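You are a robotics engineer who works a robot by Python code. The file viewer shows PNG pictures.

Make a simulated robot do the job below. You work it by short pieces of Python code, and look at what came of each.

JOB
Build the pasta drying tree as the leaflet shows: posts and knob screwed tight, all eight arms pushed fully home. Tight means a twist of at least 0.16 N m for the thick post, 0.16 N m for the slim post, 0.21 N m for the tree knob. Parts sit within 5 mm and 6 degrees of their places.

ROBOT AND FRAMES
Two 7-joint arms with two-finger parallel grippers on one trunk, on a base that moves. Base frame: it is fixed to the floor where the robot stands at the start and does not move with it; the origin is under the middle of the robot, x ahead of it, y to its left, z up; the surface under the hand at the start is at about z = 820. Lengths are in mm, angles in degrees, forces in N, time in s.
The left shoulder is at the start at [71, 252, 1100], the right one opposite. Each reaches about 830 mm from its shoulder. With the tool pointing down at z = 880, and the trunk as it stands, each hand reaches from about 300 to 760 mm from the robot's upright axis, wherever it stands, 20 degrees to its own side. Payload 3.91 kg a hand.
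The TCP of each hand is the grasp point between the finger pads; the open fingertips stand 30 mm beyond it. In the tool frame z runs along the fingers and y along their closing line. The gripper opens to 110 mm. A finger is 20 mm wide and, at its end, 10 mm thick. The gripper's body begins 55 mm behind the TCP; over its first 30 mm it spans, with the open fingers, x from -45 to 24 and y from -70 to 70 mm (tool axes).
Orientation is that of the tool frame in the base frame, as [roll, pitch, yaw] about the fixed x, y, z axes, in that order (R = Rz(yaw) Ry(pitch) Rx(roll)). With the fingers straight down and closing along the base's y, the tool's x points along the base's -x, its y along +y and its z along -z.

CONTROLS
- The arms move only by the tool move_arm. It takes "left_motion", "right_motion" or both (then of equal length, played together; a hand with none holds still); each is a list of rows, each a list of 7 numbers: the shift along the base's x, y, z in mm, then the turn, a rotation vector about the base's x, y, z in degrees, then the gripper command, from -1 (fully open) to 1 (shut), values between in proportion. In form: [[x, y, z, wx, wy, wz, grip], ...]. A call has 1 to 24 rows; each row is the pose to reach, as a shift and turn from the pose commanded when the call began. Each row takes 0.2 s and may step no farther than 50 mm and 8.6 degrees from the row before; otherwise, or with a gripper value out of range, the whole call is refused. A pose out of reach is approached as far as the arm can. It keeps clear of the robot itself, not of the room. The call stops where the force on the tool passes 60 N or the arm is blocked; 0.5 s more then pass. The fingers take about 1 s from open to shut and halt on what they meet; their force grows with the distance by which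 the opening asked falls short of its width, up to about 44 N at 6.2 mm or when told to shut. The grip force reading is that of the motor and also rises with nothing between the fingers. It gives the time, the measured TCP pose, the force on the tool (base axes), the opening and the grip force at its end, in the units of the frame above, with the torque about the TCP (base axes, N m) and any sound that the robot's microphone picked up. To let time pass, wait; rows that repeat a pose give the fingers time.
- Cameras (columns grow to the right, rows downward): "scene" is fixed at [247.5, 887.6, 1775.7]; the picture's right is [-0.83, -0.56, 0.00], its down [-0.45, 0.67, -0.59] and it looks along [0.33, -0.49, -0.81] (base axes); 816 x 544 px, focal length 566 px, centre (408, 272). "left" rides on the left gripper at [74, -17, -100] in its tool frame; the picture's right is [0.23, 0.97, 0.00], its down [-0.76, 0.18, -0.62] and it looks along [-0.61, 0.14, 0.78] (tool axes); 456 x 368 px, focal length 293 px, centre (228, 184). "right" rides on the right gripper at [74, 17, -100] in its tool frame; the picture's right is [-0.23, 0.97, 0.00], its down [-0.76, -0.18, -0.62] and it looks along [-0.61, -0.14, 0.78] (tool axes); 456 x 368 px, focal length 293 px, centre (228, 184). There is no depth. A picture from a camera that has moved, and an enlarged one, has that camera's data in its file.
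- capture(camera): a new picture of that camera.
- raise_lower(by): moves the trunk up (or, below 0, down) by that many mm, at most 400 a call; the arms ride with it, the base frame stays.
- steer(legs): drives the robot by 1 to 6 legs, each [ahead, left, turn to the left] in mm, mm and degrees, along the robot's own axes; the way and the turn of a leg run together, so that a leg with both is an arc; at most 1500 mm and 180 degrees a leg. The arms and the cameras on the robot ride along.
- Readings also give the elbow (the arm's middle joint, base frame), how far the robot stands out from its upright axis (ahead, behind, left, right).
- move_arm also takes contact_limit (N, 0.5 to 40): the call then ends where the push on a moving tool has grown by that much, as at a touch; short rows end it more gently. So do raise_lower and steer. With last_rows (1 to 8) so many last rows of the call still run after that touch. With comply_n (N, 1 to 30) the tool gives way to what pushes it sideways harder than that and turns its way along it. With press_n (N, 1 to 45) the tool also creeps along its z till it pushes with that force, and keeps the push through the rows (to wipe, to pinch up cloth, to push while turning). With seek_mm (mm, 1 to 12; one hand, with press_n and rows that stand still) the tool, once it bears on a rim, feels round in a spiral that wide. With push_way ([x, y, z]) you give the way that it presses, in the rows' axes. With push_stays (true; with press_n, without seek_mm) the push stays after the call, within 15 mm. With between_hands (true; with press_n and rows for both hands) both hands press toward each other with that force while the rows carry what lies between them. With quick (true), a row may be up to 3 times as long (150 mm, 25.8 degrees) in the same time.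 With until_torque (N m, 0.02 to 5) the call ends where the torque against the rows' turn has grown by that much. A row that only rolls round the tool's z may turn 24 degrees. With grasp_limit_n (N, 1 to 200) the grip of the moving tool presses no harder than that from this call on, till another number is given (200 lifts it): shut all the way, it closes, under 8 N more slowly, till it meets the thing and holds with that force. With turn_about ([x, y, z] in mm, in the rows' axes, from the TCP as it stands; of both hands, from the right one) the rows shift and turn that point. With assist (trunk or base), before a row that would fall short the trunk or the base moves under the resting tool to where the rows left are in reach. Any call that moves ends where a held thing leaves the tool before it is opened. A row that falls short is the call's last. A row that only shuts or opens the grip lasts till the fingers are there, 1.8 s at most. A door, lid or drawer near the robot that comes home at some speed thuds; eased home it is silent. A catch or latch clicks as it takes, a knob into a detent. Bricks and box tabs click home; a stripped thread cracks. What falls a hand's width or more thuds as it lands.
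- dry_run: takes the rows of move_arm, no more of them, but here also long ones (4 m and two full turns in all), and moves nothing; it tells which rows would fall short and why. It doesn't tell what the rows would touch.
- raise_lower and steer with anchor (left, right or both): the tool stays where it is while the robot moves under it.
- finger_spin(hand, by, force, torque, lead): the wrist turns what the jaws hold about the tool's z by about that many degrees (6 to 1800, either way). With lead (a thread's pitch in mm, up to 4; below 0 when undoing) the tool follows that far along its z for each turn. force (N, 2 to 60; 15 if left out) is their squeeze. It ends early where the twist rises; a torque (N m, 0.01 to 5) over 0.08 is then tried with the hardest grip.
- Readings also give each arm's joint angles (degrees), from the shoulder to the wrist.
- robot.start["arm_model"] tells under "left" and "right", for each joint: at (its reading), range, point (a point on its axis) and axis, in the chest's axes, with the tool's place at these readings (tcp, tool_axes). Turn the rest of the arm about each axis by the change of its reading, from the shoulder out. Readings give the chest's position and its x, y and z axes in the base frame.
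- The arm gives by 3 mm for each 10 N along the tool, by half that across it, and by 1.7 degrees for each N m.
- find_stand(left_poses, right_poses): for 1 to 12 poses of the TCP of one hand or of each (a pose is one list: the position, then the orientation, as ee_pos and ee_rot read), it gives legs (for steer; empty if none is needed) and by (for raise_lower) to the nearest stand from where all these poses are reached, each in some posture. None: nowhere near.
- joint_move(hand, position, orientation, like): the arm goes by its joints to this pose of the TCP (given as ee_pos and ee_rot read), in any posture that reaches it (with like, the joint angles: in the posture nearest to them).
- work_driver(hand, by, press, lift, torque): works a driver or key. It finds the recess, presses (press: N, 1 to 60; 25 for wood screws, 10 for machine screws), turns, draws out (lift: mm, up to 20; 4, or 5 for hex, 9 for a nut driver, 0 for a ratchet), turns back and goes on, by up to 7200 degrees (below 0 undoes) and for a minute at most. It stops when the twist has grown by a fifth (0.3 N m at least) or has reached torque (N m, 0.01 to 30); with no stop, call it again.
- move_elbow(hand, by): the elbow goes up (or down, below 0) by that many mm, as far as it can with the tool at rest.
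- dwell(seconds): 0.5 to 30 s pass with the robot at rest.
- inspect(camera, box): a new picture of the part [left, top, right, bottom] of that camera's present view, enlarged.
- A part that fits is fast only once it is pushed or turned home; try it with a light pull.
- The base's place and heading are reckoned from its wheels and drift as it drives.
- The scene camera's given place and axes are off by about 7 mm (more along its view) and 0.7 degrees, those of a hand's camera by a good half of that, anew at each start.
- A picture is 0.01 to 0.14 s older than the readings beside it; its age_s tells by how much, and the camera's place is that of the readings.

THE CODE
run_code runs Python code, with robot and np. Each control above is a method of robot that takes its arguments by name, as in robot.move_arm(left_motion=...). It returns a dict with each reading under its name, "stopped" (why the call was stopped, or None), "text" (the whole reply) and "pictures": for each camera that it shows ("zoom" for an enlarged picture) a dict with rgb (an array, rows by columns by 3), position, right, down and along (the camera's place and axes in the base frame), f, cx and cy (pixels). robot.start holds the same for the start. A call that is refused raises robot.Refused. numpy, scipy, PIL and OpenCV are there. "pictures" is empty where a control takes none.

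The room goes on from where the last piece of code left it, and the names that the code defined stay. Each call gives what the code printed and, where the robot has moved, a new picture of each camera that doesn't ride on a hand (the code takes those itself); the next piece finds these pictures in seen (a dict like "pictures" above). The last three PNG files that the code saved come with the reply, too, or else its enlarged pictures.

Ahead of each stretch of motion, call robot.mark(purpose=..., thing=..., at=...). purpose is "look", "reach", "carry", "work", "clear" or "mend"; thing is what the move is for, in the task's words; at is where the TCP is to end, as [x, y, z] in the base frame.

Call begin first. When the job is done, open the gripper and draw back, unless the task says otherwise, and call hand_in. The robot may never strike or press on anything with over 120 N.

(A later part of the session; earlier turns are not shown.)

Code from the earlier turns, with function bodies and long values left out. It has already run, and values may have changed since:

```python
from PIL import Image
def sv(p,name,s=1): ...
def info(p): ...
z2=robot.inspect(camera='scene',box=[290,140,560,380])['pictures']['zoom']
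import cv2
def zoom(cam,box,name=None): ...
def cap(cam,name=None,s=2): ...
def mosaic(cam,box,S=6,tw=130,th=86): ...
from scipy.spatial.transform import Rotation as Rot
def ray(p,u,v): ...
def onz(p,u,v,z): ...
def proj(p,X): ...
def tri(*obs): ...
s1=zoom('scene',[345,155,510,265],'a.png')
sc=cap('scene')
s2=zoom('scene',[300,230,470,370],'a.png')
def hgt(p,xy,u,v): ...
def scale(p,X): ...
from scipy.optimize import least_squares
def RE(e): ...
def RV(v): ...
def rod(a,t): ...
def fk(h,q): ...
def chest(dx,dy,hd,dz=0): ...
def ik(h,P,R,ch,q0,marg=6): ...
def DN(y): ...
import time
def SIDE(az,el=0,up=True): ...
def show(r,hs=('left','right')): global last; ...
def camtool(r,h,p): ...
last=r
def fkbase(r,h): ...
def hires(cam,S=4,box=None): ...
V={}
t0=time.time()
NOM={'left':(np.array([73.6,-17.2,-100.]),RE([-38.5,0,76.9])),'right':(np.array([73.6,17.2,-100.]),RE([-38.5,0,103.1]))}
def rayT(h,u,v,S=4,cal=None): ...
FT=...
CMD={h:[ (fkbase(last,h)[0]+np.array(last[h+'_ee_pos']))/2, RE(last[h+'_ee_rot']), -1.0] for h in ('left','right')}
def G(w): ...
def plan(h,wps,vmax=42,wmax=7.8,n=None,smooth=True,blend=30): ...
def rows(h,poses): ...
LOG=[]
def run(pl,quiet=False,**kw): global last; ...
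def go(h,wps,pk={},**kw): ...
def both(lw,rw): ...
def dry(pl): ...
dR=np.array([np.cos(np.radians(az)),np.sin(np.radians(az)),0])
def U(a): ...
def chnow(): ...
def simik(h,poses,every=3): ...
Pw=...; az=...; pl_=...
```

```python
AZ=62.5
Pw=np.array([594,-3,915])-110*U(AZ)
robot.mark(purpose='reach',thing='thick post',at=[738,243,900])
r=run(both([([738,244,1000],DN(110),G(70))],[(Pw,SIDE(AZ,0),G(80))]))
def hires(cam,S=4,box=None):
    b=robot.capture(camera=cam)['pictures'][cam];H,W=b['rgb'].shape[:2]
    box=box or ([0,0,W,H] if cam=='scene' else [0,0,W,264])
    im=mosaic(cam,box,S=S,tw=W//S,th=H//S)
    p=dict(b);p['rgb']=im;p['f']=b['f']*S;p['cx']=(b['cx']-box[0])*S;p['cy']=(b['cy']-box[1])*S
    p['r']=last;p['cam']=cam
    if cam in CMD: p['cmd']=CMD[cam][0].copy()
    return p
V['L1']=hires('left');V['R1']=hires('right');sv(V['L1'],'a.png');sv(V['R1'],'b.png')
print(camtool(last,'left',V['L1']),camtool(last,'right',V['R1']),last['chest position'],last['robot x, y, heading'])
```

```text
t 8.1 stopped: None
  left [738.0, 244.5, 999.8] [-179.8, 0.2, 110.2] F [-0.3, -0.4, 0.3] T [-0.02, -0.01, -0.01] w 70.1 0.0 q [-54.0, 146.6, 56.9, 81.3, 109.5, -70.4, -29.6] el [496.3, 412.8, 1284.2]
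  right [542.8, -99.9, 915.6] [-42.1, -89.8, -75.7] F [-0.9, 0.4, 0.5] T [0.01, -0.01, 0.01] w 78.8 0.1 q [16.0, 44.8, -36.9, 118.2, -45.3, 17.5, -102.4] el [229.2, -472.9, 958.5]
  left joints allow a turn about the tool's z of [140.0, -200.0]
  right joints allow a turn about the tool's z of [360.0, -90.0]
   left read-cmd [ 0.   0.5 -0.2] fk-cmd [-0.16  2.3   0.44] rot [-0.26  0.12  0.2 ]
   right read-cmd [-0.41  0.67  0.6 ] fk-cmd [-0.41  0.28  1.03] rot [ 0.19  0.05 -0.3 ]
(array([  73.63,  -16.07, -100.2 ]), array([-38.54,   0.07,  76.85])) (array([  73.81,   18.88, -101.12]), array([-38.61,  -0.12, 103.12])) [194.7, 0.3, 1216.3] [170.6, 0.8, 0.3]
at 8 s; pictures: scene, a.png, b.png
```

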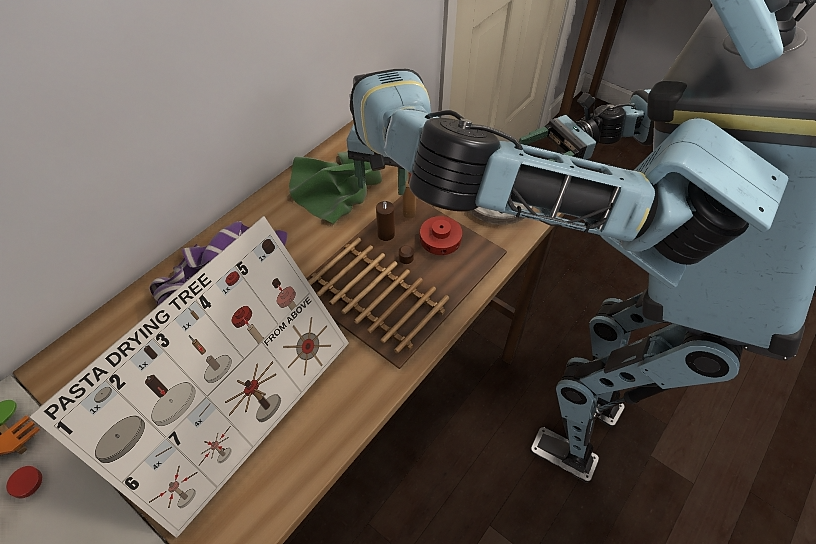

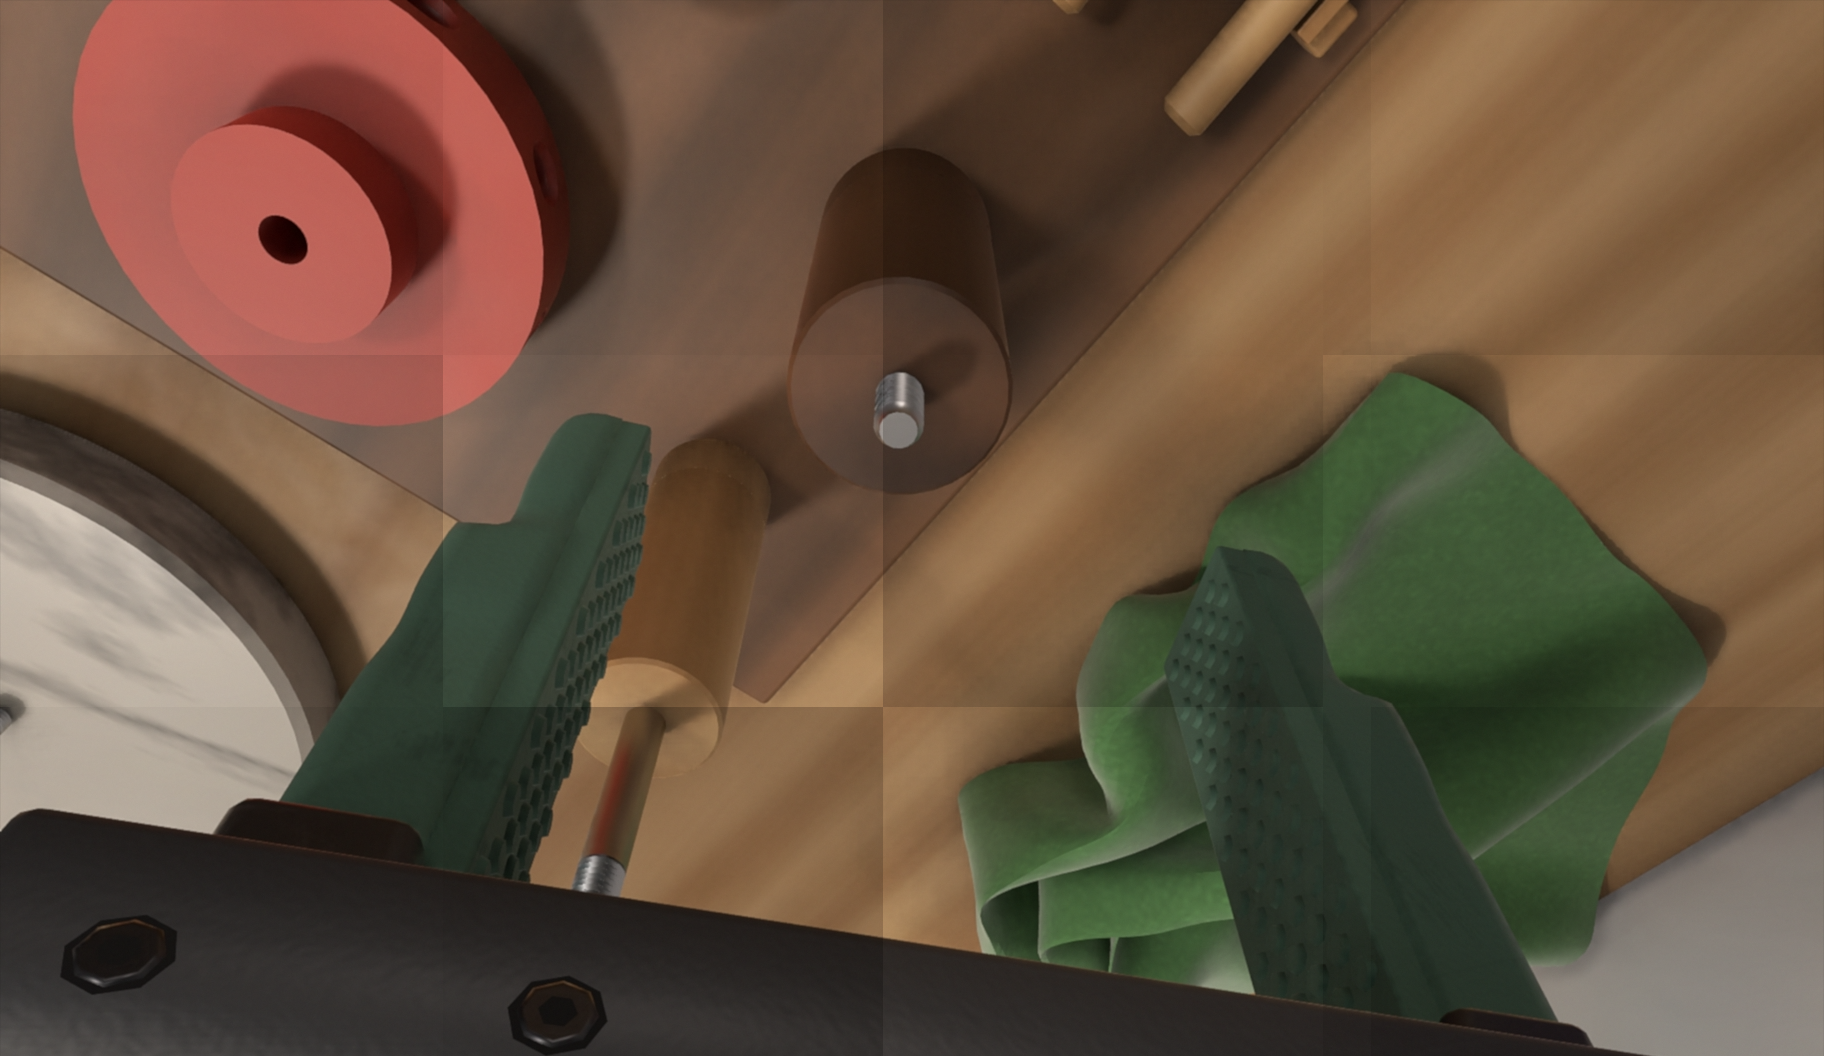

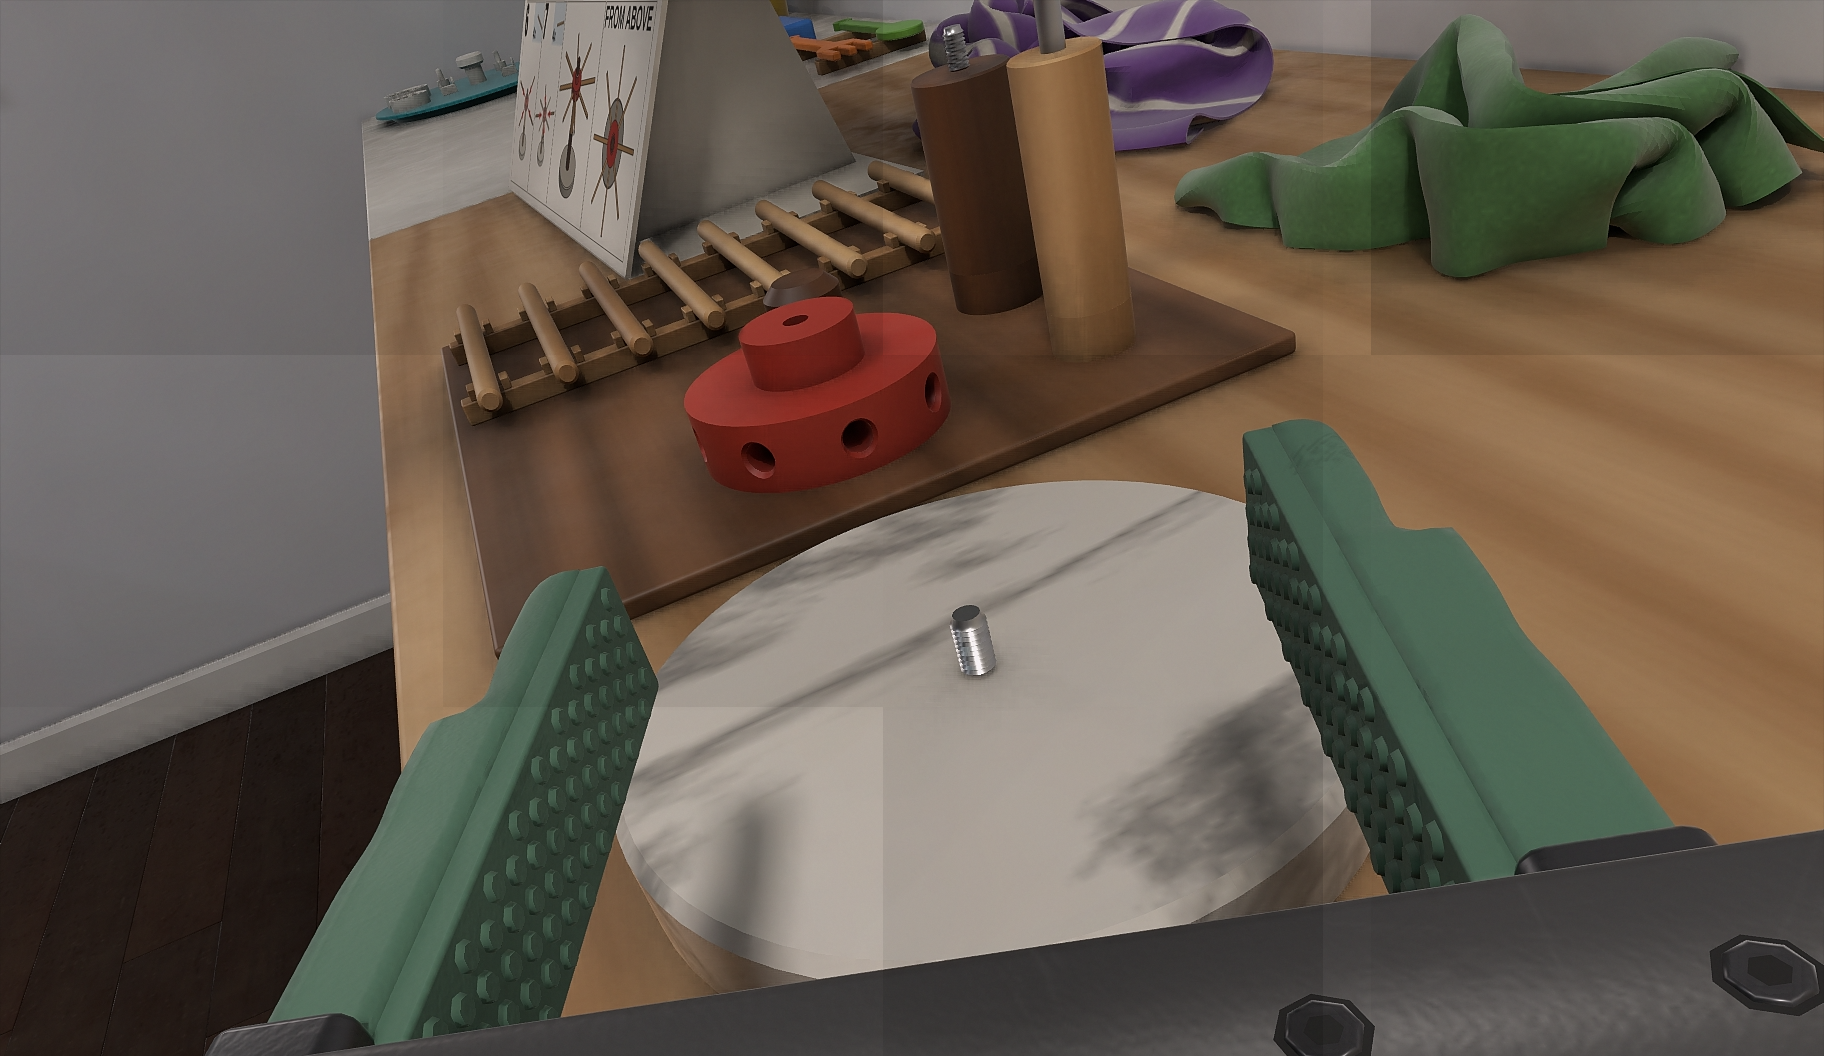

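```python
def toolpose(p):
    h=p['cam'];r=p['r'];pf,Rf=fkbase(r,h)
    Rc=np.c_[p['right'],p['down'],p['along']]@NOM[h][1].T
    R=Rot.from_matrix([RE(r[h+'_ee_rot']),Rc,Rf]).mean().as_matrix()
    c=[np.array(r[h+'_ee_pos']),pf,np.array(p['position'])-R@NOM[h][0]]
    return np.mean(c,0),R
SV={'s1':s1,'s2':s2,'z2':z2,'sc':sc}
OB={'hub':{'L0':(222,121),'L1':(283,239.5),'R1':(795.5,320),'s1':(477.5,355)},
'tkstud':{'L1':(898,430),'R1':(953,28),'s1':(197,235)},
'slstud':{'L0':(12,541),'R0':(1624,262),'s1':(320,46)},
'slsh':{'L0':(105,465),'R0':(1542,206),'R1':(1053,51),'s1':(319.5,140)},
'trayFR':{'L1':(766,701),'R0':(1281,292),'R1':(1294,334)},
'a3':{'R1':(642,346),'L0':(641,103)},'a4':{'R1':(715,320),'L0':(624,205)},'a6':{'R1':(858,268),'L0':(593,382)},'a7':{'R1':(927,242),'L0':(581,460)},
'a8':{'L0':(569,530),'L1':(1180,118)},
'lf':{'L0':(1143,327),'R1':(627,277),'s2':(267,441)},'lf2':{'L0':(996,707),'R1':(856,160)},
'knob':{'L0':(509,276),'s1':(303,467)},'tab':{'R0':(785,860),'sc':(385,97)}}
FO=[('left',109.9,479,391,1,-1),('left',109.9,481,530,-1,-1),('left',109.9,1366,576,1,1),('left',109.9,1300,688,-1,1),
('left',70.1,650,428,1,-1),('left',70.1,1220,546,1,1),('left',70.1,1163,666,-1,1),
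('right',110,495,590,1,-1),('right',110,555,706,-1,-1),('right',110,1379,405,1,1),('right',110,1376,543,-1,1),
('right',78.8,604,566,1,-1),('right',78.8,659,687,-1,-1),('right',78.8,1243,434,1,1)]
def pj(p,c,C,X):
    d=(np.array(X,float)-c)@C;return np.stack([p['cx']+p['f']*d[...,0]/d[...,2],p['cy']+p['f']*d[...,1]/d[...,2]],-1)
VERT=[('slstud','slsh')]
def BA(verbose=True):
    global CAL,PT,SCN,TP
    vs=sorted({v for o in OB.values() for v in o if v in V});ns=list(OB)
    T={v:toolpose(V[v]) for v in vs};AL={**V,**SV}
    X0=[tri(*[(AL[v],*uv) for v,uv in OB[n].items()])[0] for n in ns]
    def un(x):
        cal={h:(NOM[h][0]+x[6*i:6*i+3],RV(x[6*i+3:6*i+6])@NOM[h][1]) for i,h in enumerate(('left','right'))}
        scn=(np.array(sc['position'])+x[12:15],RV(x[15:18])@np.c_[sc['right'],sc['down'],sc['along']])
        d=x[21:21+6*len(vs)].reshape(-1,6)
        tp={v:(T[v][0]+d[i,:3],RV(d[i,3:])@T[v][1]) for i,v in enumerate(vs)}
        return cal,scn,tp,dict(zip(ns,x[21+6*len(vs):].reshape(-1,3))),d
    def f(x,rep=False):
        cal,scn,tp,P,d=un(x);res=[x[0:3]/3,x[3:6]/.35,x[6:9]/3,x[9:12]/.35,x[12:15]/9,x[15:18]/.7,x[18:21]/[.7,.7,.7],(d/[.6,.6,.6,.07,.07,.07]).ravel()]
        for n in ns:
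            for v,uv in OB[n].items():
                if v in V: t,C=cal[V[v]['cam']];c=tp[v][0]+tp[v][1]@t;C=tp[v][1]@C
                else: c,C=scn
                e=pj(AL[v],c,C,P[n])-uv;res.append(e/1.5)
                if rep and np.abs(e).max()>2.5: print('res',n,v,e)
        for a,b in VERT: res.append((P[a]-P[b])[:2]/.2)
        for h,w,u,v,sx,sy in FO:
            e=pj(V['L0'],*cal[h],[sx*(9.7+x[18]),sy*(w/2+x[19]),30+x[20]])-(u,v);res.append(e/3)
            if rep and np.abs(e).max()>3.5: print('fres',h,w,sx,sy,e)
        return np.concatenate(res)
    s=least_squares(f,np.r_[np.zeros(21+6*len(vs)),np.ravel(X0)],loss='soft_l1',f_scale=2)
    CAL,SCN,TP,PT,d=un(s.x);f(s.x,True)
    sd=np.sqrt(np.diag(np.linalg.inv(s.jac.T@s.jac)))
    if verbose:
        print('L',s.x[:6],sd[:6]);print('R',s.x[6:12],sd[6:12]);print('S',s.x[12:18],'fing',s.x[18:21],'cost',s.cost)
        for v,e in zip(vs,d): print(v,e)
        for n in ns: print(n,PT[n])
BA()
```

```text
res lf R1 [-4.11  2.4 ]
res lf2 L0 [  1.59 -25.55]
res lf2 R1 [18.85 -6.28]
fres left 109.9 -1 1 [0.78 3.68]
L [-0.85 -1.25 -1.49  0.09 -0.2   0.1 ] [0.64 0.56 1.07 0.16 0.15 0.14]
R [ 1.07 -1.33 -0.95  0.2   0.04  0.11] [0.69 0.46 1.04 0.11 0.14 0.14]
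S [ 1.86 -4.52 -8.11 -0.53 -0.12 -0.05] fing [-0.25  0.62 -0.64] cost 73.68695935505704
L0 [ 0.21 -0.01 -0.03 -0.01  0.    0.03]
L1 [ 0.23 -0.13  0.23 -0.01 -0.01 -0.01]
R0 [ 0.05  0.2   0.08  0.01 -0.01 -0.  ]
R1 [-0.54 -0.03 -0.24  0.01 -0.    0.02]
hub [630.69 185.07 867.93]
tkstud [736.78 239.64 925.98]
slstud [728.98 160.81 973.36]
slsh [728.92 160.85 922.26]
trayFR [773.35 107.98 825.67]
a3 [601.07 308.96 842.8 ]
a4 [634.29 305.89 842.46]
a6 [701.12 299.21 842.24]
a7 [734.73 296.49 842.3 ]
a8 [766.75 293.78 843.84]
lf [639.28 500.78 824.84]
lf2 [801.48 487.62 842.45]
knob [662.23 271.39 858.  ]
tab [1034.55 -172.72  812.79]
at 8 s; pictures: none, as the robot has not moved
```

```python
del OB['lf2'];BA()
from scipy.ndimage import map_coordinates,gaussian_filter
def camof(v):
    p=dict(V[v] if v in V else SV[v])
    if p.get('cam','scene')=='scene': c,C=SCN
    else:
        P,R=TP[v] if v in TP else toolpose(p);t,C=CAL[p['cam']];c=P+R@t;C=R@C;p['P']=P;p['R']=R
    p['position']=c;p['right'],p['down'],p['along']=C.T
    return p
def circ(c,r,a=None,n=np.array([0,0,1.])):
    a=np.radians(np.arange(0,360,4) if a is None else np.array(a,float))
    n=np.array(n,float);n=n/np.linalg.norm(n)
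    e1=np.array([1.,0,0]) if abs(n[2])>.7 else np.cross([0,0,1.],n)
    e1=e1-n*(e1@n);e1/=np.linalg.norm(e1);e2=np.cross(n,e1)
    return np.array(c,float)+r*(np.outer(np.cos(a),e1)+np.outer(np.sin(a),e2))
def sil(p,A,B,r,side,n=20):
    A=np.array(A,float);B=np.array(B,float);ax=(B-A)/np.linalg.norm(B-A);w=p['position']-A;w=w-ax*(w@ax);d=np.linalg.norm(w);w/=d
    o=r*(w*r/d+side*np.cross(ax,w)*np.sqrt(1-(r/d)**2));return np.linspace(A,B,n)+o
def edges(p,pts,W):
    if 'sm' not in p: p['sm']=gaussian_filter(p['rgb'].astype(np.float32),(1,1,0))
    uv=proj(p,pts);t=np.gradient(uv,axis=0);t/=np.linalg.norm(t,axis=1)[:,None];n=np.c_[-t[:,1],t[:,0]]
    s=np.arange(-W,W+.01,.25);pr=0
    for k in (-2,0,2):
        Q=uv[:,None]+s[None,:,None]*n[:,None]+k*t[:,None]-.5
        pr=pr+np.stack([map_coordinates(p['sm'][...,c],[Q[...,1],Q[...,0]],order=1,mode='nearest') for c in range(3)],-1)/3
    g=np.linalg.norm(gaussian_filter(pr,(0,2,0),order=(0,1,0)),axis=2)*4;i=g.argmax(1)
    H,Wd=p['rgb'].shape[:2]
    ok=(i>1)&(i<len(s)-2)&(g.max(1)>1.5)&(uv[:,0]>4)&(uv[:,1]>4)&(uv[:,0]<Wd-4)&(uv[:,1]<H-4)
    return uv+s[i][:,None]*n,n,ok
def fit(model,x0,Ws=(10,5,3),prior=None,pr=True):
    """model(x)-> list of (cam,pts)"""
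    x=np.array(x0,float);x00=x.copy()
    for W in Ws:
        E=[edges(p,pts,W) for p,pts in model(x)]
        def f(x):
            r=[(((proj(p,pts)-e)*n).sum(1))[ok] for (p,pts),(e,n,ok) in zip(model(x),E)]
            if prior is not None: r.append((x-x00)/prior)
            return np.concatenate(r)
        s=least_squares(f,x,loss='cauchy',f_scale=max(W/6,.6));x=s.x
    if pr: print('fit',x,'n',len(s.fun),'med',np.round(np.median(np.abs(s.fun)),2))
    return x
def over(p,curves,name,box=None,s=1):
    im=p['rgb'];box=box or [0,0,im.shape[1],im.shape[0]];box=[int(b) for b in box]
    box=[max(box[0],0),max(box[1],0),min(box[2],im.shape[1]),min(box[3],im.shape[0])]
    im=cv2.resize(np.ascontiguousarray(im[box[1]:box[3],box[0]:box[2]]),None,fx=s,fy=s,interpolation=cv2.INTER_CUBIC)
    for c in curves:
        for u,v in (proj(p,c).reshape(-1,2)-box[:2])*s-.5: 
            if abs(u)<1e4 and abs(v)<1e4: cv2.circle(im,(int(round(u*16)),int(round(v*16))),20,(0,255,255),-1,cv2.LINE_AA,4)
    Image.fromarray(im).save(name)
def azto(p,c): d=p['position'][:2]-np.array(c[:2]);return np.degrees(np.arctan2(d[1],d[0]))
L0,L1,R0,R1=[camof(v) for v in ('L0','L1','R0','R1')]
def cylm(p,x,y,z0,z1,r,sides=(1,-1),top=True,bot=True):
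    a=azto(p,(x,y));o=[(p,sil(p,[x,y,z0+3],[x,y,z1-3],r,s)) for s in sides]
    if bot:o.append((p,circ([x,y,z0],r,a+np.arange(-70,71,7))))
    if top:o.append((p,circ([x,y,z1],r,a+np.arange(-70,71,7))))
    return o
mt=lambda x:cylm(L1,*x)+cylm(R0,*x)+cylm(R1,*x,sides=(-1,))
xt=fit(mt,[736.8,239.6,826,911,19])
ms=lambda x:cylm(L1,*x,sides=(1,))+cylm(R0,*x)+cylm(R1,*x)+cylm(L0,*x)
xs=fit(ms,[729,160.8,826,921,15])
mh=lambda x:[(p,circ([x[0],x[1],z],r)) for p in (L0,L1,R1) for z,r in ((x[2],x[3]),(x[4],x[5]),(x[4],x[6]))]+[(R1,circ([x[0],x[1],x[7]],x[3],np.arange(180,310,5)))]
xh=fit(mh,[630.7,185,850,45,868,20,4.5,826])
mb=lambda x:[(R1,circ([x[0],x[1],x[2]],x[3],np.arange(0,360,3))),(L1,circ([x[0],x[1],x[2]],x[3],np.arange(0,110,3))),(R0,circ([x[0],x[1],x[2]],x[3],np.arange(-50,30,3)))]
print(onz(R1,976,665,840),onz(R1,1090,480,840),onz(L1,150,560,840),onz(R0,890,90,840))
for p,n in ((L1,'a.png'),(R1,'b.png')): over(p,[c for q,c in mt(xt)+ms(xs)+mh(xh) if q is p],n)
```

```text
L [-0.35 -1.29 -1.32  0.01 -0.32  0.25] [0.64 0.56 1.06 0.15 0.15 0.14]
R [ 1.42 -1.13 -0.73  0.28 -0.05  0.09] [0.68 0.45 1.02 0.11 0.14 0.14]
S [ 0.89 -2.23 -7.49 -0.52 -0.24 -0.2 ] fing [-0.22  0.71 -0.37] cost 12.939370971737134
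L0 [ 0.12  0.01  0.07  0.   -0.    0.  ]
L1 [ 0.18 -0.12  0.16 -0.01 -0.01 -0.01]
R0 [-0.14  0.2  -0.02  0.01  0.01  0.01]
R1 [-0.17 -0.07 -0.18 -0.01  0.    0.03]
hub [630.58 185.21 867.51]
tkstud [736.79 239.59 925.57]
slstud [728.71 160.51 973.2 ]
slsh [728.68 160.56 922.03]
trayFR [773.22 107.65 825.64]
a3 [601.26 309.31 842.14]
a4 [634.5  306.15 841.85]
a6 [701.33 299.28 841.73]
a7 [734.93 296.48 841.85]
a8 [766.88 293.69 844.21]
lf [640.23 501.42 823.83]
knob [662.58 271.36 857.16]
tab [1033.06 -172.25  815.11]
fit [736.62 240.16 827.2  912.13  19.02] n 217 med 0.4
fit [728.8  160.59 827.26 921.46  14.99] n 296 med 0.42
fit [630.64 185.15 851.53  45.   867.55  20.01   4.42 827.75] n 786 med 0.29
[591.33   3.74 840.  ] [657.15  55.06 840.  ] [614.93  71.28 840.  ] [669.77 -21.41 840.  ]
at 8 s; pictures: a.png, b.png
```

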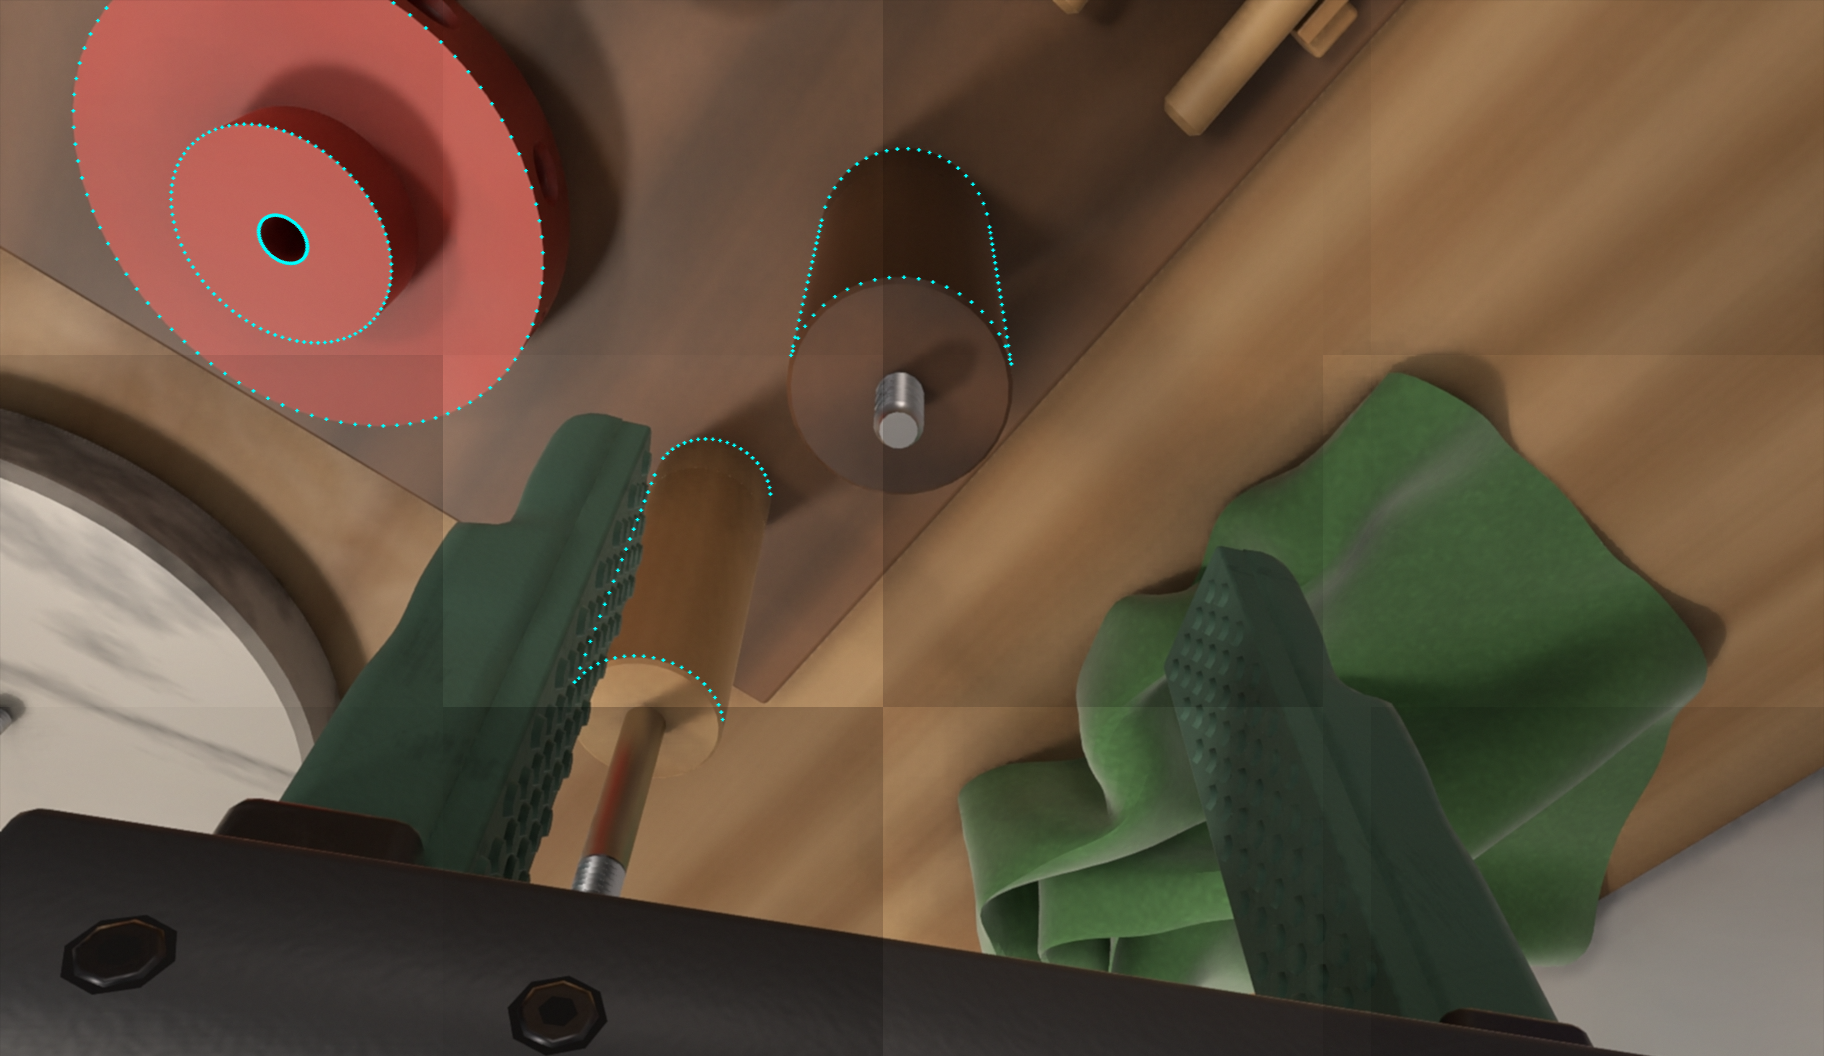

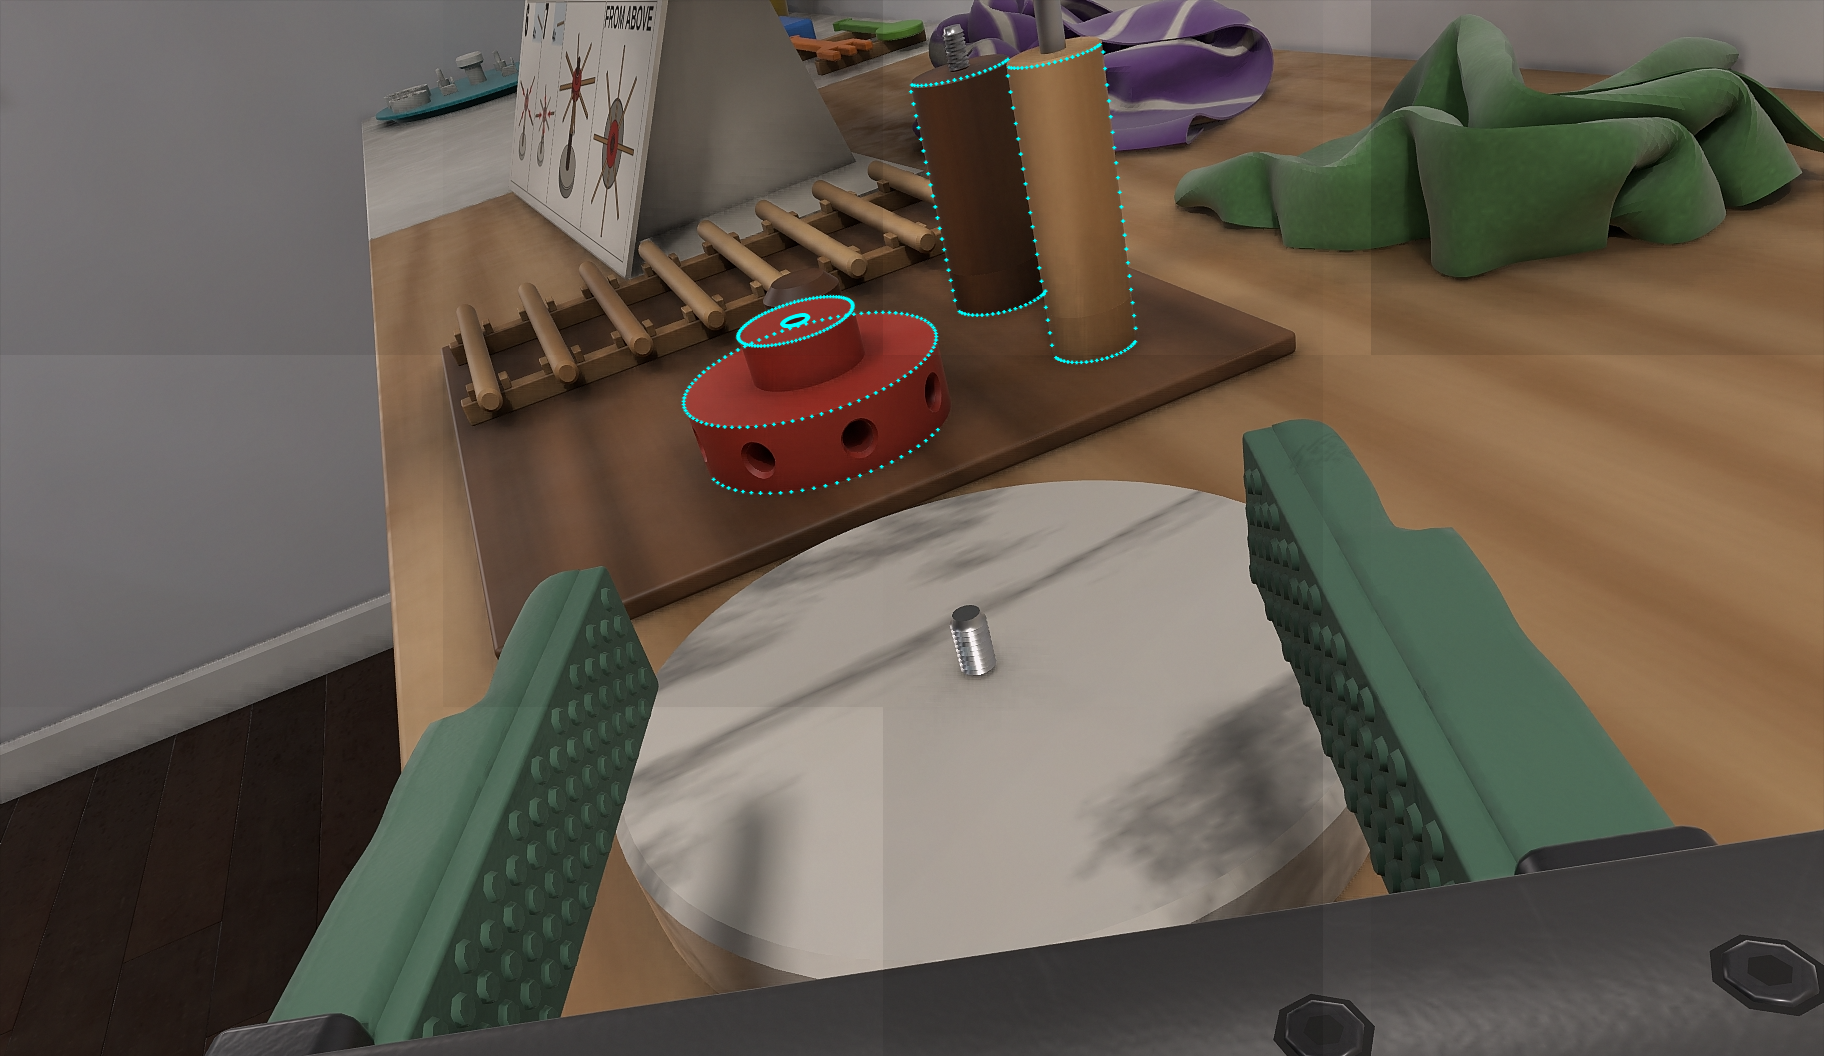

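```python
for z in (840,842,844):
    Q=np.array([onz(R1,1090,481,z),onz(R1,800,553,z),onz(R1,700,927,z),onz(L1,150,543,z),onz(L1,280,700,z),onz(R0,890,90,z)])
    s=least_squares(lambda x:np.linalg.norm(Q[:,:2]-x[:2],axis=1)-x[2],[590,0,80]);print(z,s.x,s.fun,onz(R1,978,667,z))
mb=lambda x:[(R1,circ(x[:3],x[3],np.arange(15,125,3))),(R1,circ(x[:3],x[3],np.arange(165,200,2))),(L1,circ(x[:3],x[3],np.arange(0,80,3))),(R0,circ(x[:3],x[3],np.arange(-50,30,3)))]
xb=fit(mb,[588.5,-1.5,843,82],Ws=(5,3,2))
print(hgt(R1,xb,966,611))
over(R1,[c for q,c in mb(xb) if q is R1]+[circ(xb[:3],4)],'a.png',[600,450,1400,1000],1.5)
over(L1,[c for q,c in mb(xb) if q is L1]+[circ(xb[:3],4)],'b.png',[0,350,500,800],1.5)
z=zoom('right',[228,145,258,175]);sv(z,'c.png',2);print(z['f'])
for y in (110,150):
    pl_={'left':plan('left',[([736.6,240.2,903],DN(110),None),([736.6,240.2,1000],None,None),([650,150,1010],None,None),([590,0,1000],DN(y),None),([590,0,920],None,None)])}
    dry(pl_);simik('left',pl_['left'])
```

```text
840 [588.16   0.59  83.39] [ 3.97  2.92 -0.62 -3.18 -4.23  1.14] [591.28   2.74 840.  ]
842 [588.11  -0.65  83.33] [ 1.24  0.51 -0.23 -0.05 -2.06  0.58] [590.21   0.08 842.  ]
844 [588.03  -1.81  83.27] [-1.52 -1.95  0.19  3.01  0.17  0.1 ] [589.13  -2.59 844.  ]
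fit [589.61  -2.26 843.61  82.01] n 101 med 0.49
(np.float64(858.4), np.float64(0.2))
3592.0
15 left hand would fall short: row 10, 11, 12, 13, 14, 15 (row 10: joint 1, 2 at its end (1 is at the shoulder); short by 42.0 mm and 0.0 degrees; another posture of the arm reaches the last pose; with assist the robot looks for a place from which the rows are in reach)
0 [-63. 144.  69.  81. 100. -75. -27.] 0.8 el [ 498.  425. 1243.] wr [ 737.  244. 1170.]
3 [-63. 144.  63.  83. 100. -68. -26.] 8.1 el [ 498.  426. 1241.] wr [ 727.  247. 1138.]
6 [-61. 144.  72.  94.  98. -78. -14.] 0.0 el [ 496.  425. 1255.] wr [ 691.  192. 1195.]
9 [-63. 144.  77. 111.  93. -72.   5.] 34.3 el [ 498.  424. 1248.] wr [ 609.  140. 1198.]
12 [-63. 144.  73. 120.  88. -56.  14.] 92.1 el [ 498.  425. 1246.] wr [ 562.  132. 1173.]
14 [-63. 144.  64. 121.  83. -47.  15.] 106.6 el [ 498.  426. 1241.] wr [ 558.  146. 1127.]
16 left hand would fall short: row 10, 11, 12, 13, 14, 15, 16 (row 10: joint 1, 2 at its end (1 is at the shoulder); short by 33.0 mm and 8.0 degrees; another posture of the arm reaches the last pose; with assist the robot looks for a place from which the rows are in reach)
0 [-63. 144.  69.  81. 100. -75. -27.] 0.9 el [ 498.  425. 1243.] wr [ 737.  244. 1170.]
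3 [-63. 144.  64.  83. 100. -68. -26.] 7.4 el [ 498.  426. 1241.] wr [ 728.  247. 1141.]
6 [-61. 144.  73.  95.  98. -78. -13.] 0.0 el [ 497.  425. 1254.] wr [ 687.  188. 1196.]
9 [-63. 144.  77. 110.  93. -73.  16.] 29.9 el [ 498.  424. 1248.] wr [ 614.  142. 1198.]
12 [-63. 144.  76. 119.  90. -61.  49.] 79.5 el [ 498.  424. 1247.] wr [ 569.  129. 1191.]
15 [-63. 144.  64. 121.  83. -47.  55.] 106.6 el [ 498.  426. 1241.] wr [ 558.  146. 1127.]
at 8 s; pictures: scene, a.png, b.png, c.png
```

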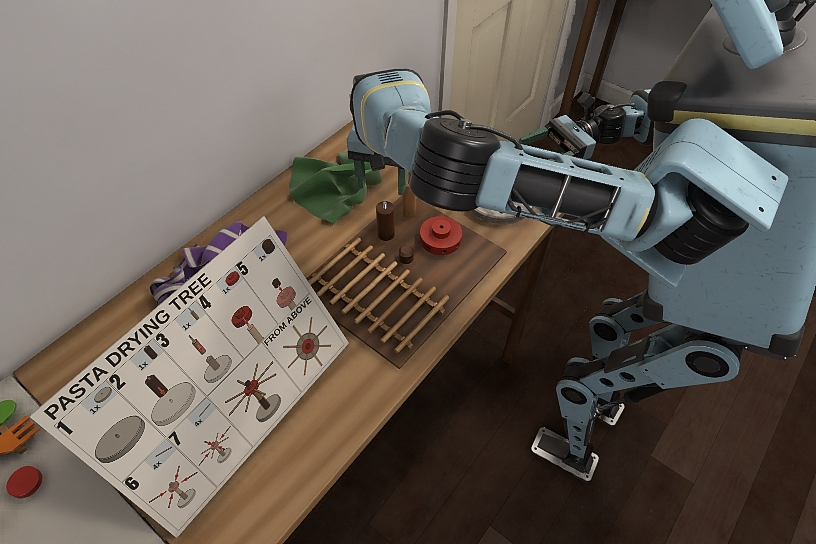

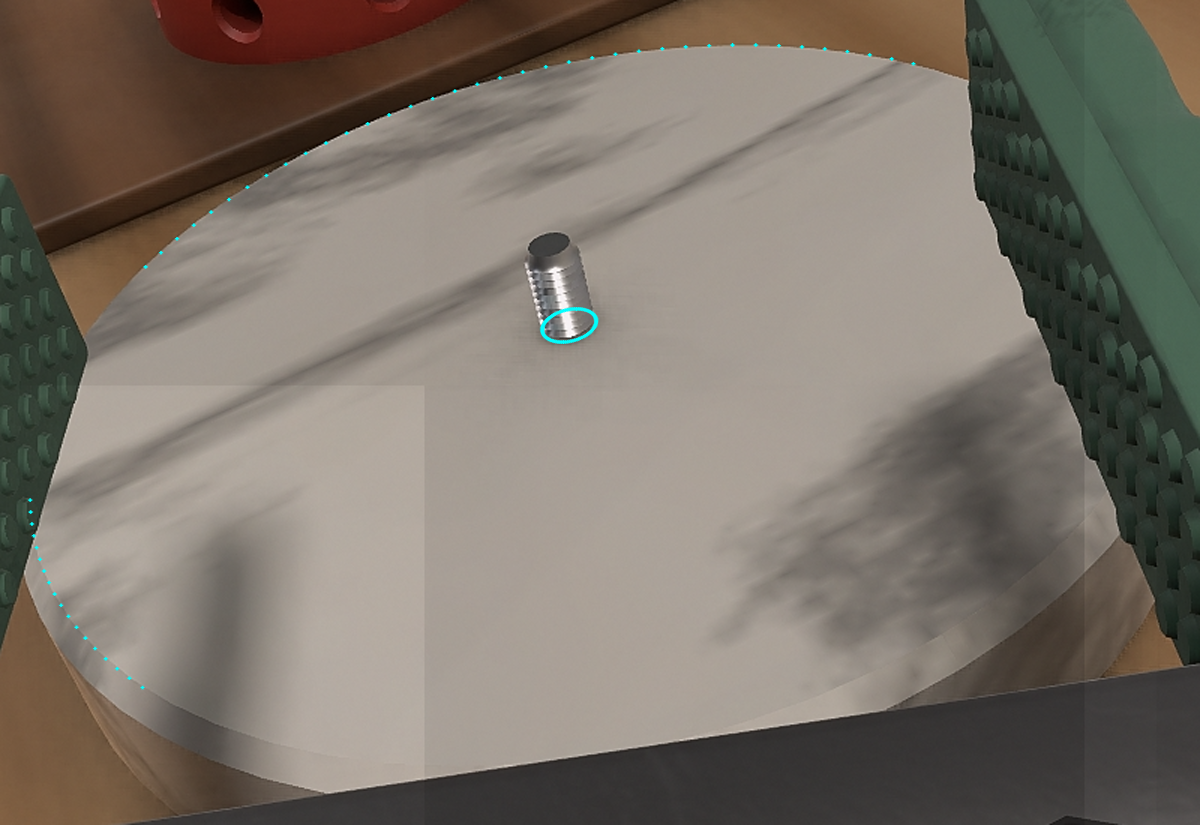

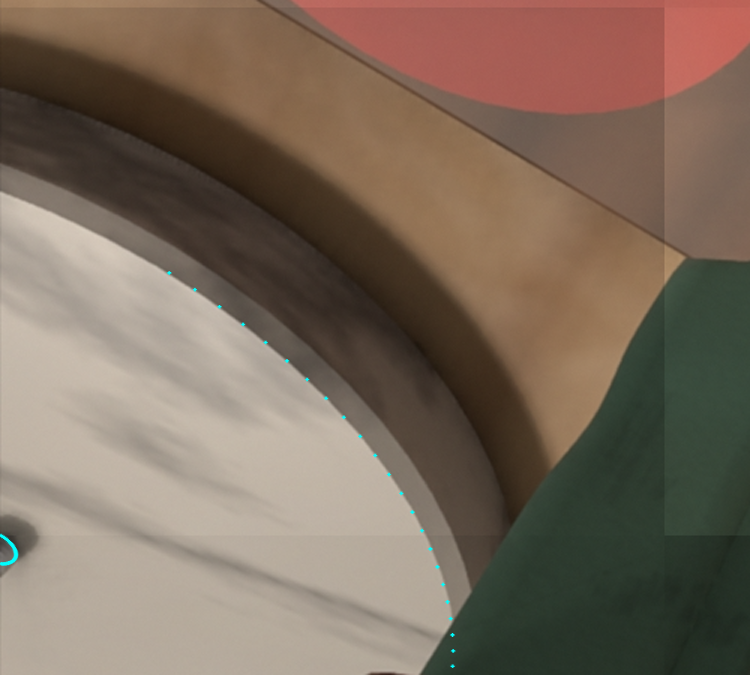

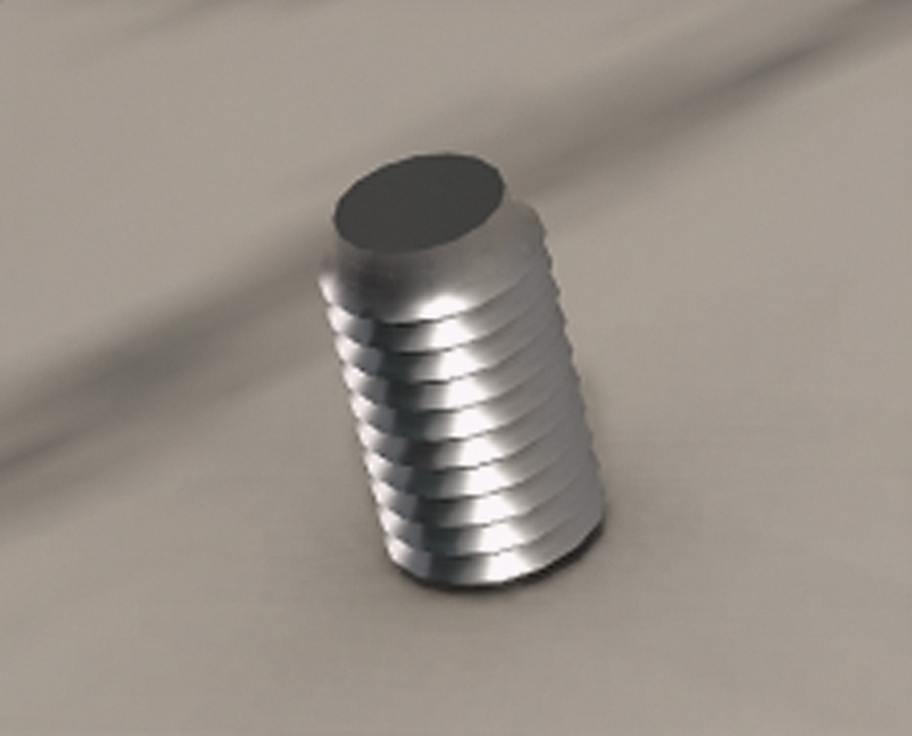

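```python
qa=np.array(last['left_joint angles']);c,C=chnow()
for tgt in ([736.6,240.2,1000],[700,280,1040],[600,330,1080]):
  for q0 in ([95,35,-55,80,65,-105,-30],[110,38,-90,81,90,-90,-30],[125,33,-120,81,109,-70,-30]):
    qb,e,pts=ik('left',tgt,DN(110),chnow(),np.array(q0,float));print(tgt,np.round(qb),e,pts[3])
    for a in (.15,.3,.5,.7,.85):
        p,R,pp=fk('left',qa+a*(qb-qa));print('   ',np.round(C@p+c),np.round((C@R)[:,2],2),np.round(C@pp[3]+c))
```

```text
[736.6, 240.2, 1000] [  86.   33.  -58.   82.   69. -106.  -29.] 0.00016033196767283834 [ 491.53  413.07 1116.95]
    [ 719.  472. 1093.] [ 0.09  0.21 -0.97] [ 405.  496. 1335.]
    [ 624.  624. 1109.] [ 0.06  0.23 -0.97] [ 307.  555. 1316.]
    [ 541.  663. 1005.] [-0.01  0.02 -1.  ] [ 244.  585. 1208.]
    [595. 538. 907.] [-0.07 -0.2  -0.98] [ 301.  554. 1097.]
    [677. 390. 919.] [-0.1  -0.19 -0.98] [ 397.  495. 1072.]
[736.6, 240.2, 1000] [107.  38. -91.  82.  89. -88. -26.] 0.00025405269301604657 [ 495.27  432.23 1202.57]
    [ 717.  480. 1096.] [ 0.1   0.2  -0.98] [ 400.  495. 1344.]
    [ 618.  630. 1104.] [ 0.09  0.18 -0.98] [ 298.  554. 1327.]
    [548. 646. 986.] [ 0.06 -0.09 -0.99] [ 242.  585. 1218.]
    [618. 493. 900.] [-0.01 -0.33 -0.94] [ 315.  558. 1123.]
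    [690. 348. 925.] [-0.08 -0.28 -0.96] [ 415.  505. 1126.]
[736.6, 240.2, 1000] [ 125.   33. -122.   82.  108.  -71.  -28.] 0.00012929606093118018 [ 497.85  413.49 1280.76]
    [ 711.  494. 1095.] [ 0.11  0.17 -0.98] [ 391.  499. 1349.]
    [ 604.  640. 1085.] [ 0.12  0.1  -0.99] [ 283.  559. 1324.]
    [557. 611. 943.] [ 0.13 -0.25 -0.96] [ 243.  585. 1202.]
    [641. 416. 881.] [ 0.01 -0.49 -0.87] [ 344.  548. 1127.]
    [696. 284. 920.] [-0.09 -0.37 -0.92] [ 446.  489. 1167.]
[700, 280, 1040] [  88.   43.  -57.   92.   76. -109.  -27.] 0.0006394265109950103 [ 466.17  458.77 1137.05]
    [ 717.  454. 1095.] [ 0.08  0.2  -0.98] [ 409.  491. 1339.]
    [ 630.  594. 1122.] [ 0.05  0.23 -0.97] [ 313.  548. 1330.]
    [ 547.  638. 1044.] [-0.01  0.04 -1.  ] [ 245.  584. 1236.]
    [584. 537. 963.] [-0.06 -0.17 -0.98] [ 287.  568. 1131.]
    [650. 410. 972.] [-0.08 -0.17 -0.98] [ 374.  525. 1101.]
[700, 280, 1040] [110.  47. -90.  92.  92. -92. -25.] 0.0007109260069116883 [ 461.79  476.03 1220.03]
    [ 716.  463. 1100.] [ 0.1   0.2  -0.97] [ 403.  489. 1350.]
    [ 623.  606. 1122.] [ 0.08  0.2  -0.98] [ 301.  546. 1343.]
    [ 550.  631. 1029.] [ 0.06 -0.05 -1.  ] [ 237.  584. 1246.]
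    [603. 503. 955.] [ 0.   -0.28 -0.96] [ 295.  572. 1154.]
    [663. 376. 975.] [-0.05 -0.25 -0.97] [ 385.  533. 1152.]
[700, 280, 1040] [ 132.   43. -122.   92.  107.  -75.  -28.] 0.0007434846389898003 [ 459.39  459.29 1302.29]
    [ 711.  481. 1103.] [ 0.11  0.19 -0.98] [ 393.  493. 1357.]
    [ 608.  622. 1107.] [ 0.12  0.13 -0.98] [ 283.  552. 1340.]
    [556. 606. 988.] [ 0.13 -0.21 -0.97] [ 234.  585. 1229.]
    [628. 434. 933.] [ 0.03 -0.45 -0.89] [ 321.  564. 1157.]
    [674. 315. 969.] [-0.06 -0.35 -0.93] [ 414.  520. 1194.]
[600, 330, 1080] [  90.   62.  -57.  114.   89. -109.  -20.] 0.0014547874603515352 [ 390.19  533.28 1170.36]
    [ 713.  417. 1093.] [ 0.06  0.2  -0.98] [ 417.  479. 1348.]
    [ 636.  534. 1134.] [ 0.03  0.23 -0.97] [ 326.  531. 1356.]
    [ 549.  579. 1099.] [-0.02  0.08 -1.  ] [ 244.  575. 1291.]
    [ 545.  512. 1044.] [-0.05 -0.1  -0.99] [ 252.  584. 1199.]
    [ 575.  422. 1043.] [-0.06 -0.12 -0.99] [ 312.  568. 1159.]
[600, 330, 1080] [115.  65. -87. 114.  96. -97. -21.] 0.0015889666802147793 [ 379.11  541.95 1230.57]
    [ 712.  431. 1104.] [ 0.08  0.21 -0.97] [ 410.  478. 1360.]
    [ 626.  557. 1145.] [ 0.06  0.24 -0.97] [ 308.  530. 1370.]
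    [ 540.  592. 1092.] [ 0.04  0.04 -1.  ] [ 225.  574. 1298.]
    [ 552.  502. 1033.] [ 0.01 -0.18 -0.98] [ 245.  585. 1210.]
    [ 584.  405. 1040.] [-0.03 -0.18 -0.98] [ 312.  571. 1190.]
[600, 330, 1080] [ 142.   62. -121.  114.  104.  -84.  -23.] 0.0019907108805254804 [ 370.31  534.36 1297.23]
    [ 708.  454. 1114.] [ 0.1   0.22 -0.97] [ 397.  481. 1370.]
    [ 607.  586. 1145.] [ 0.1   0.21 -0.97] [ 283.  536. 1373.]
    [ 533.  593. 1062.] [ 0.11 -0.08 -0.99] [ 208.  579. 1282.]
    [ 570.  463. 1011.] [ 0.05 -0.32 -0.95] [ 257.  583. 1203.]
    [ 597.  365. 1033.] [-0.02 -0.27 -0.96] [ 330.  565. 1217.]
at 8 s; pictures: none, as the robot has not moved
```

```python
robot.mark(purpose='reach',thing='thick post',at=[736.6,240.2,903])
try:
    r=robot.joint_move(hand='left',position=[600,330,1080],orientation=[180,0,110],like=[98,63,-67,114,91,-105,-20]);show(r)
    CMD['left'][0]=np.array([600,330,1080.]);CMD['left'][1]=DN(110)
    pl_={'left':plan('left',[([736.6,240.2,990],DN(110),None),([736.6,240.2,903],DN(110),None),([736.6,240.2,1000],None,None),([650,150,1010],None,None),([590,0,1000],DN(150),None),([590,0,920],None,None)])}
    dry(pl_)
except robot.Refused as e: print('refused',e)
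```

```text
t 14.3 stopped: None
  left [599.8, 330.3, 1079.5] [-179.9, 0.1, 109.7] F [0.0, 1.0, -0.6] T [-0.02, 0.0, 0.01] w 70.1 0.1 q [95.4, 63.2, -63.6, 114.1, 91.0, -106.0, -20.4] el [387.0, 535.3, 1186.9]
  right [543.0, -100.4, 916.0] [-37.4, -90.0, -80.2] F [0.3, 0.9, 0.5] T [0.0, 0.03, 0.03] w 78.8 0.1 q [16.9, 45.4, -38.1, 118.1, -42.7, 16.9, -104.5] el [230.2, -478.5, 960.0]
20 every row is in reach
at 14 s; pictures: scene
```

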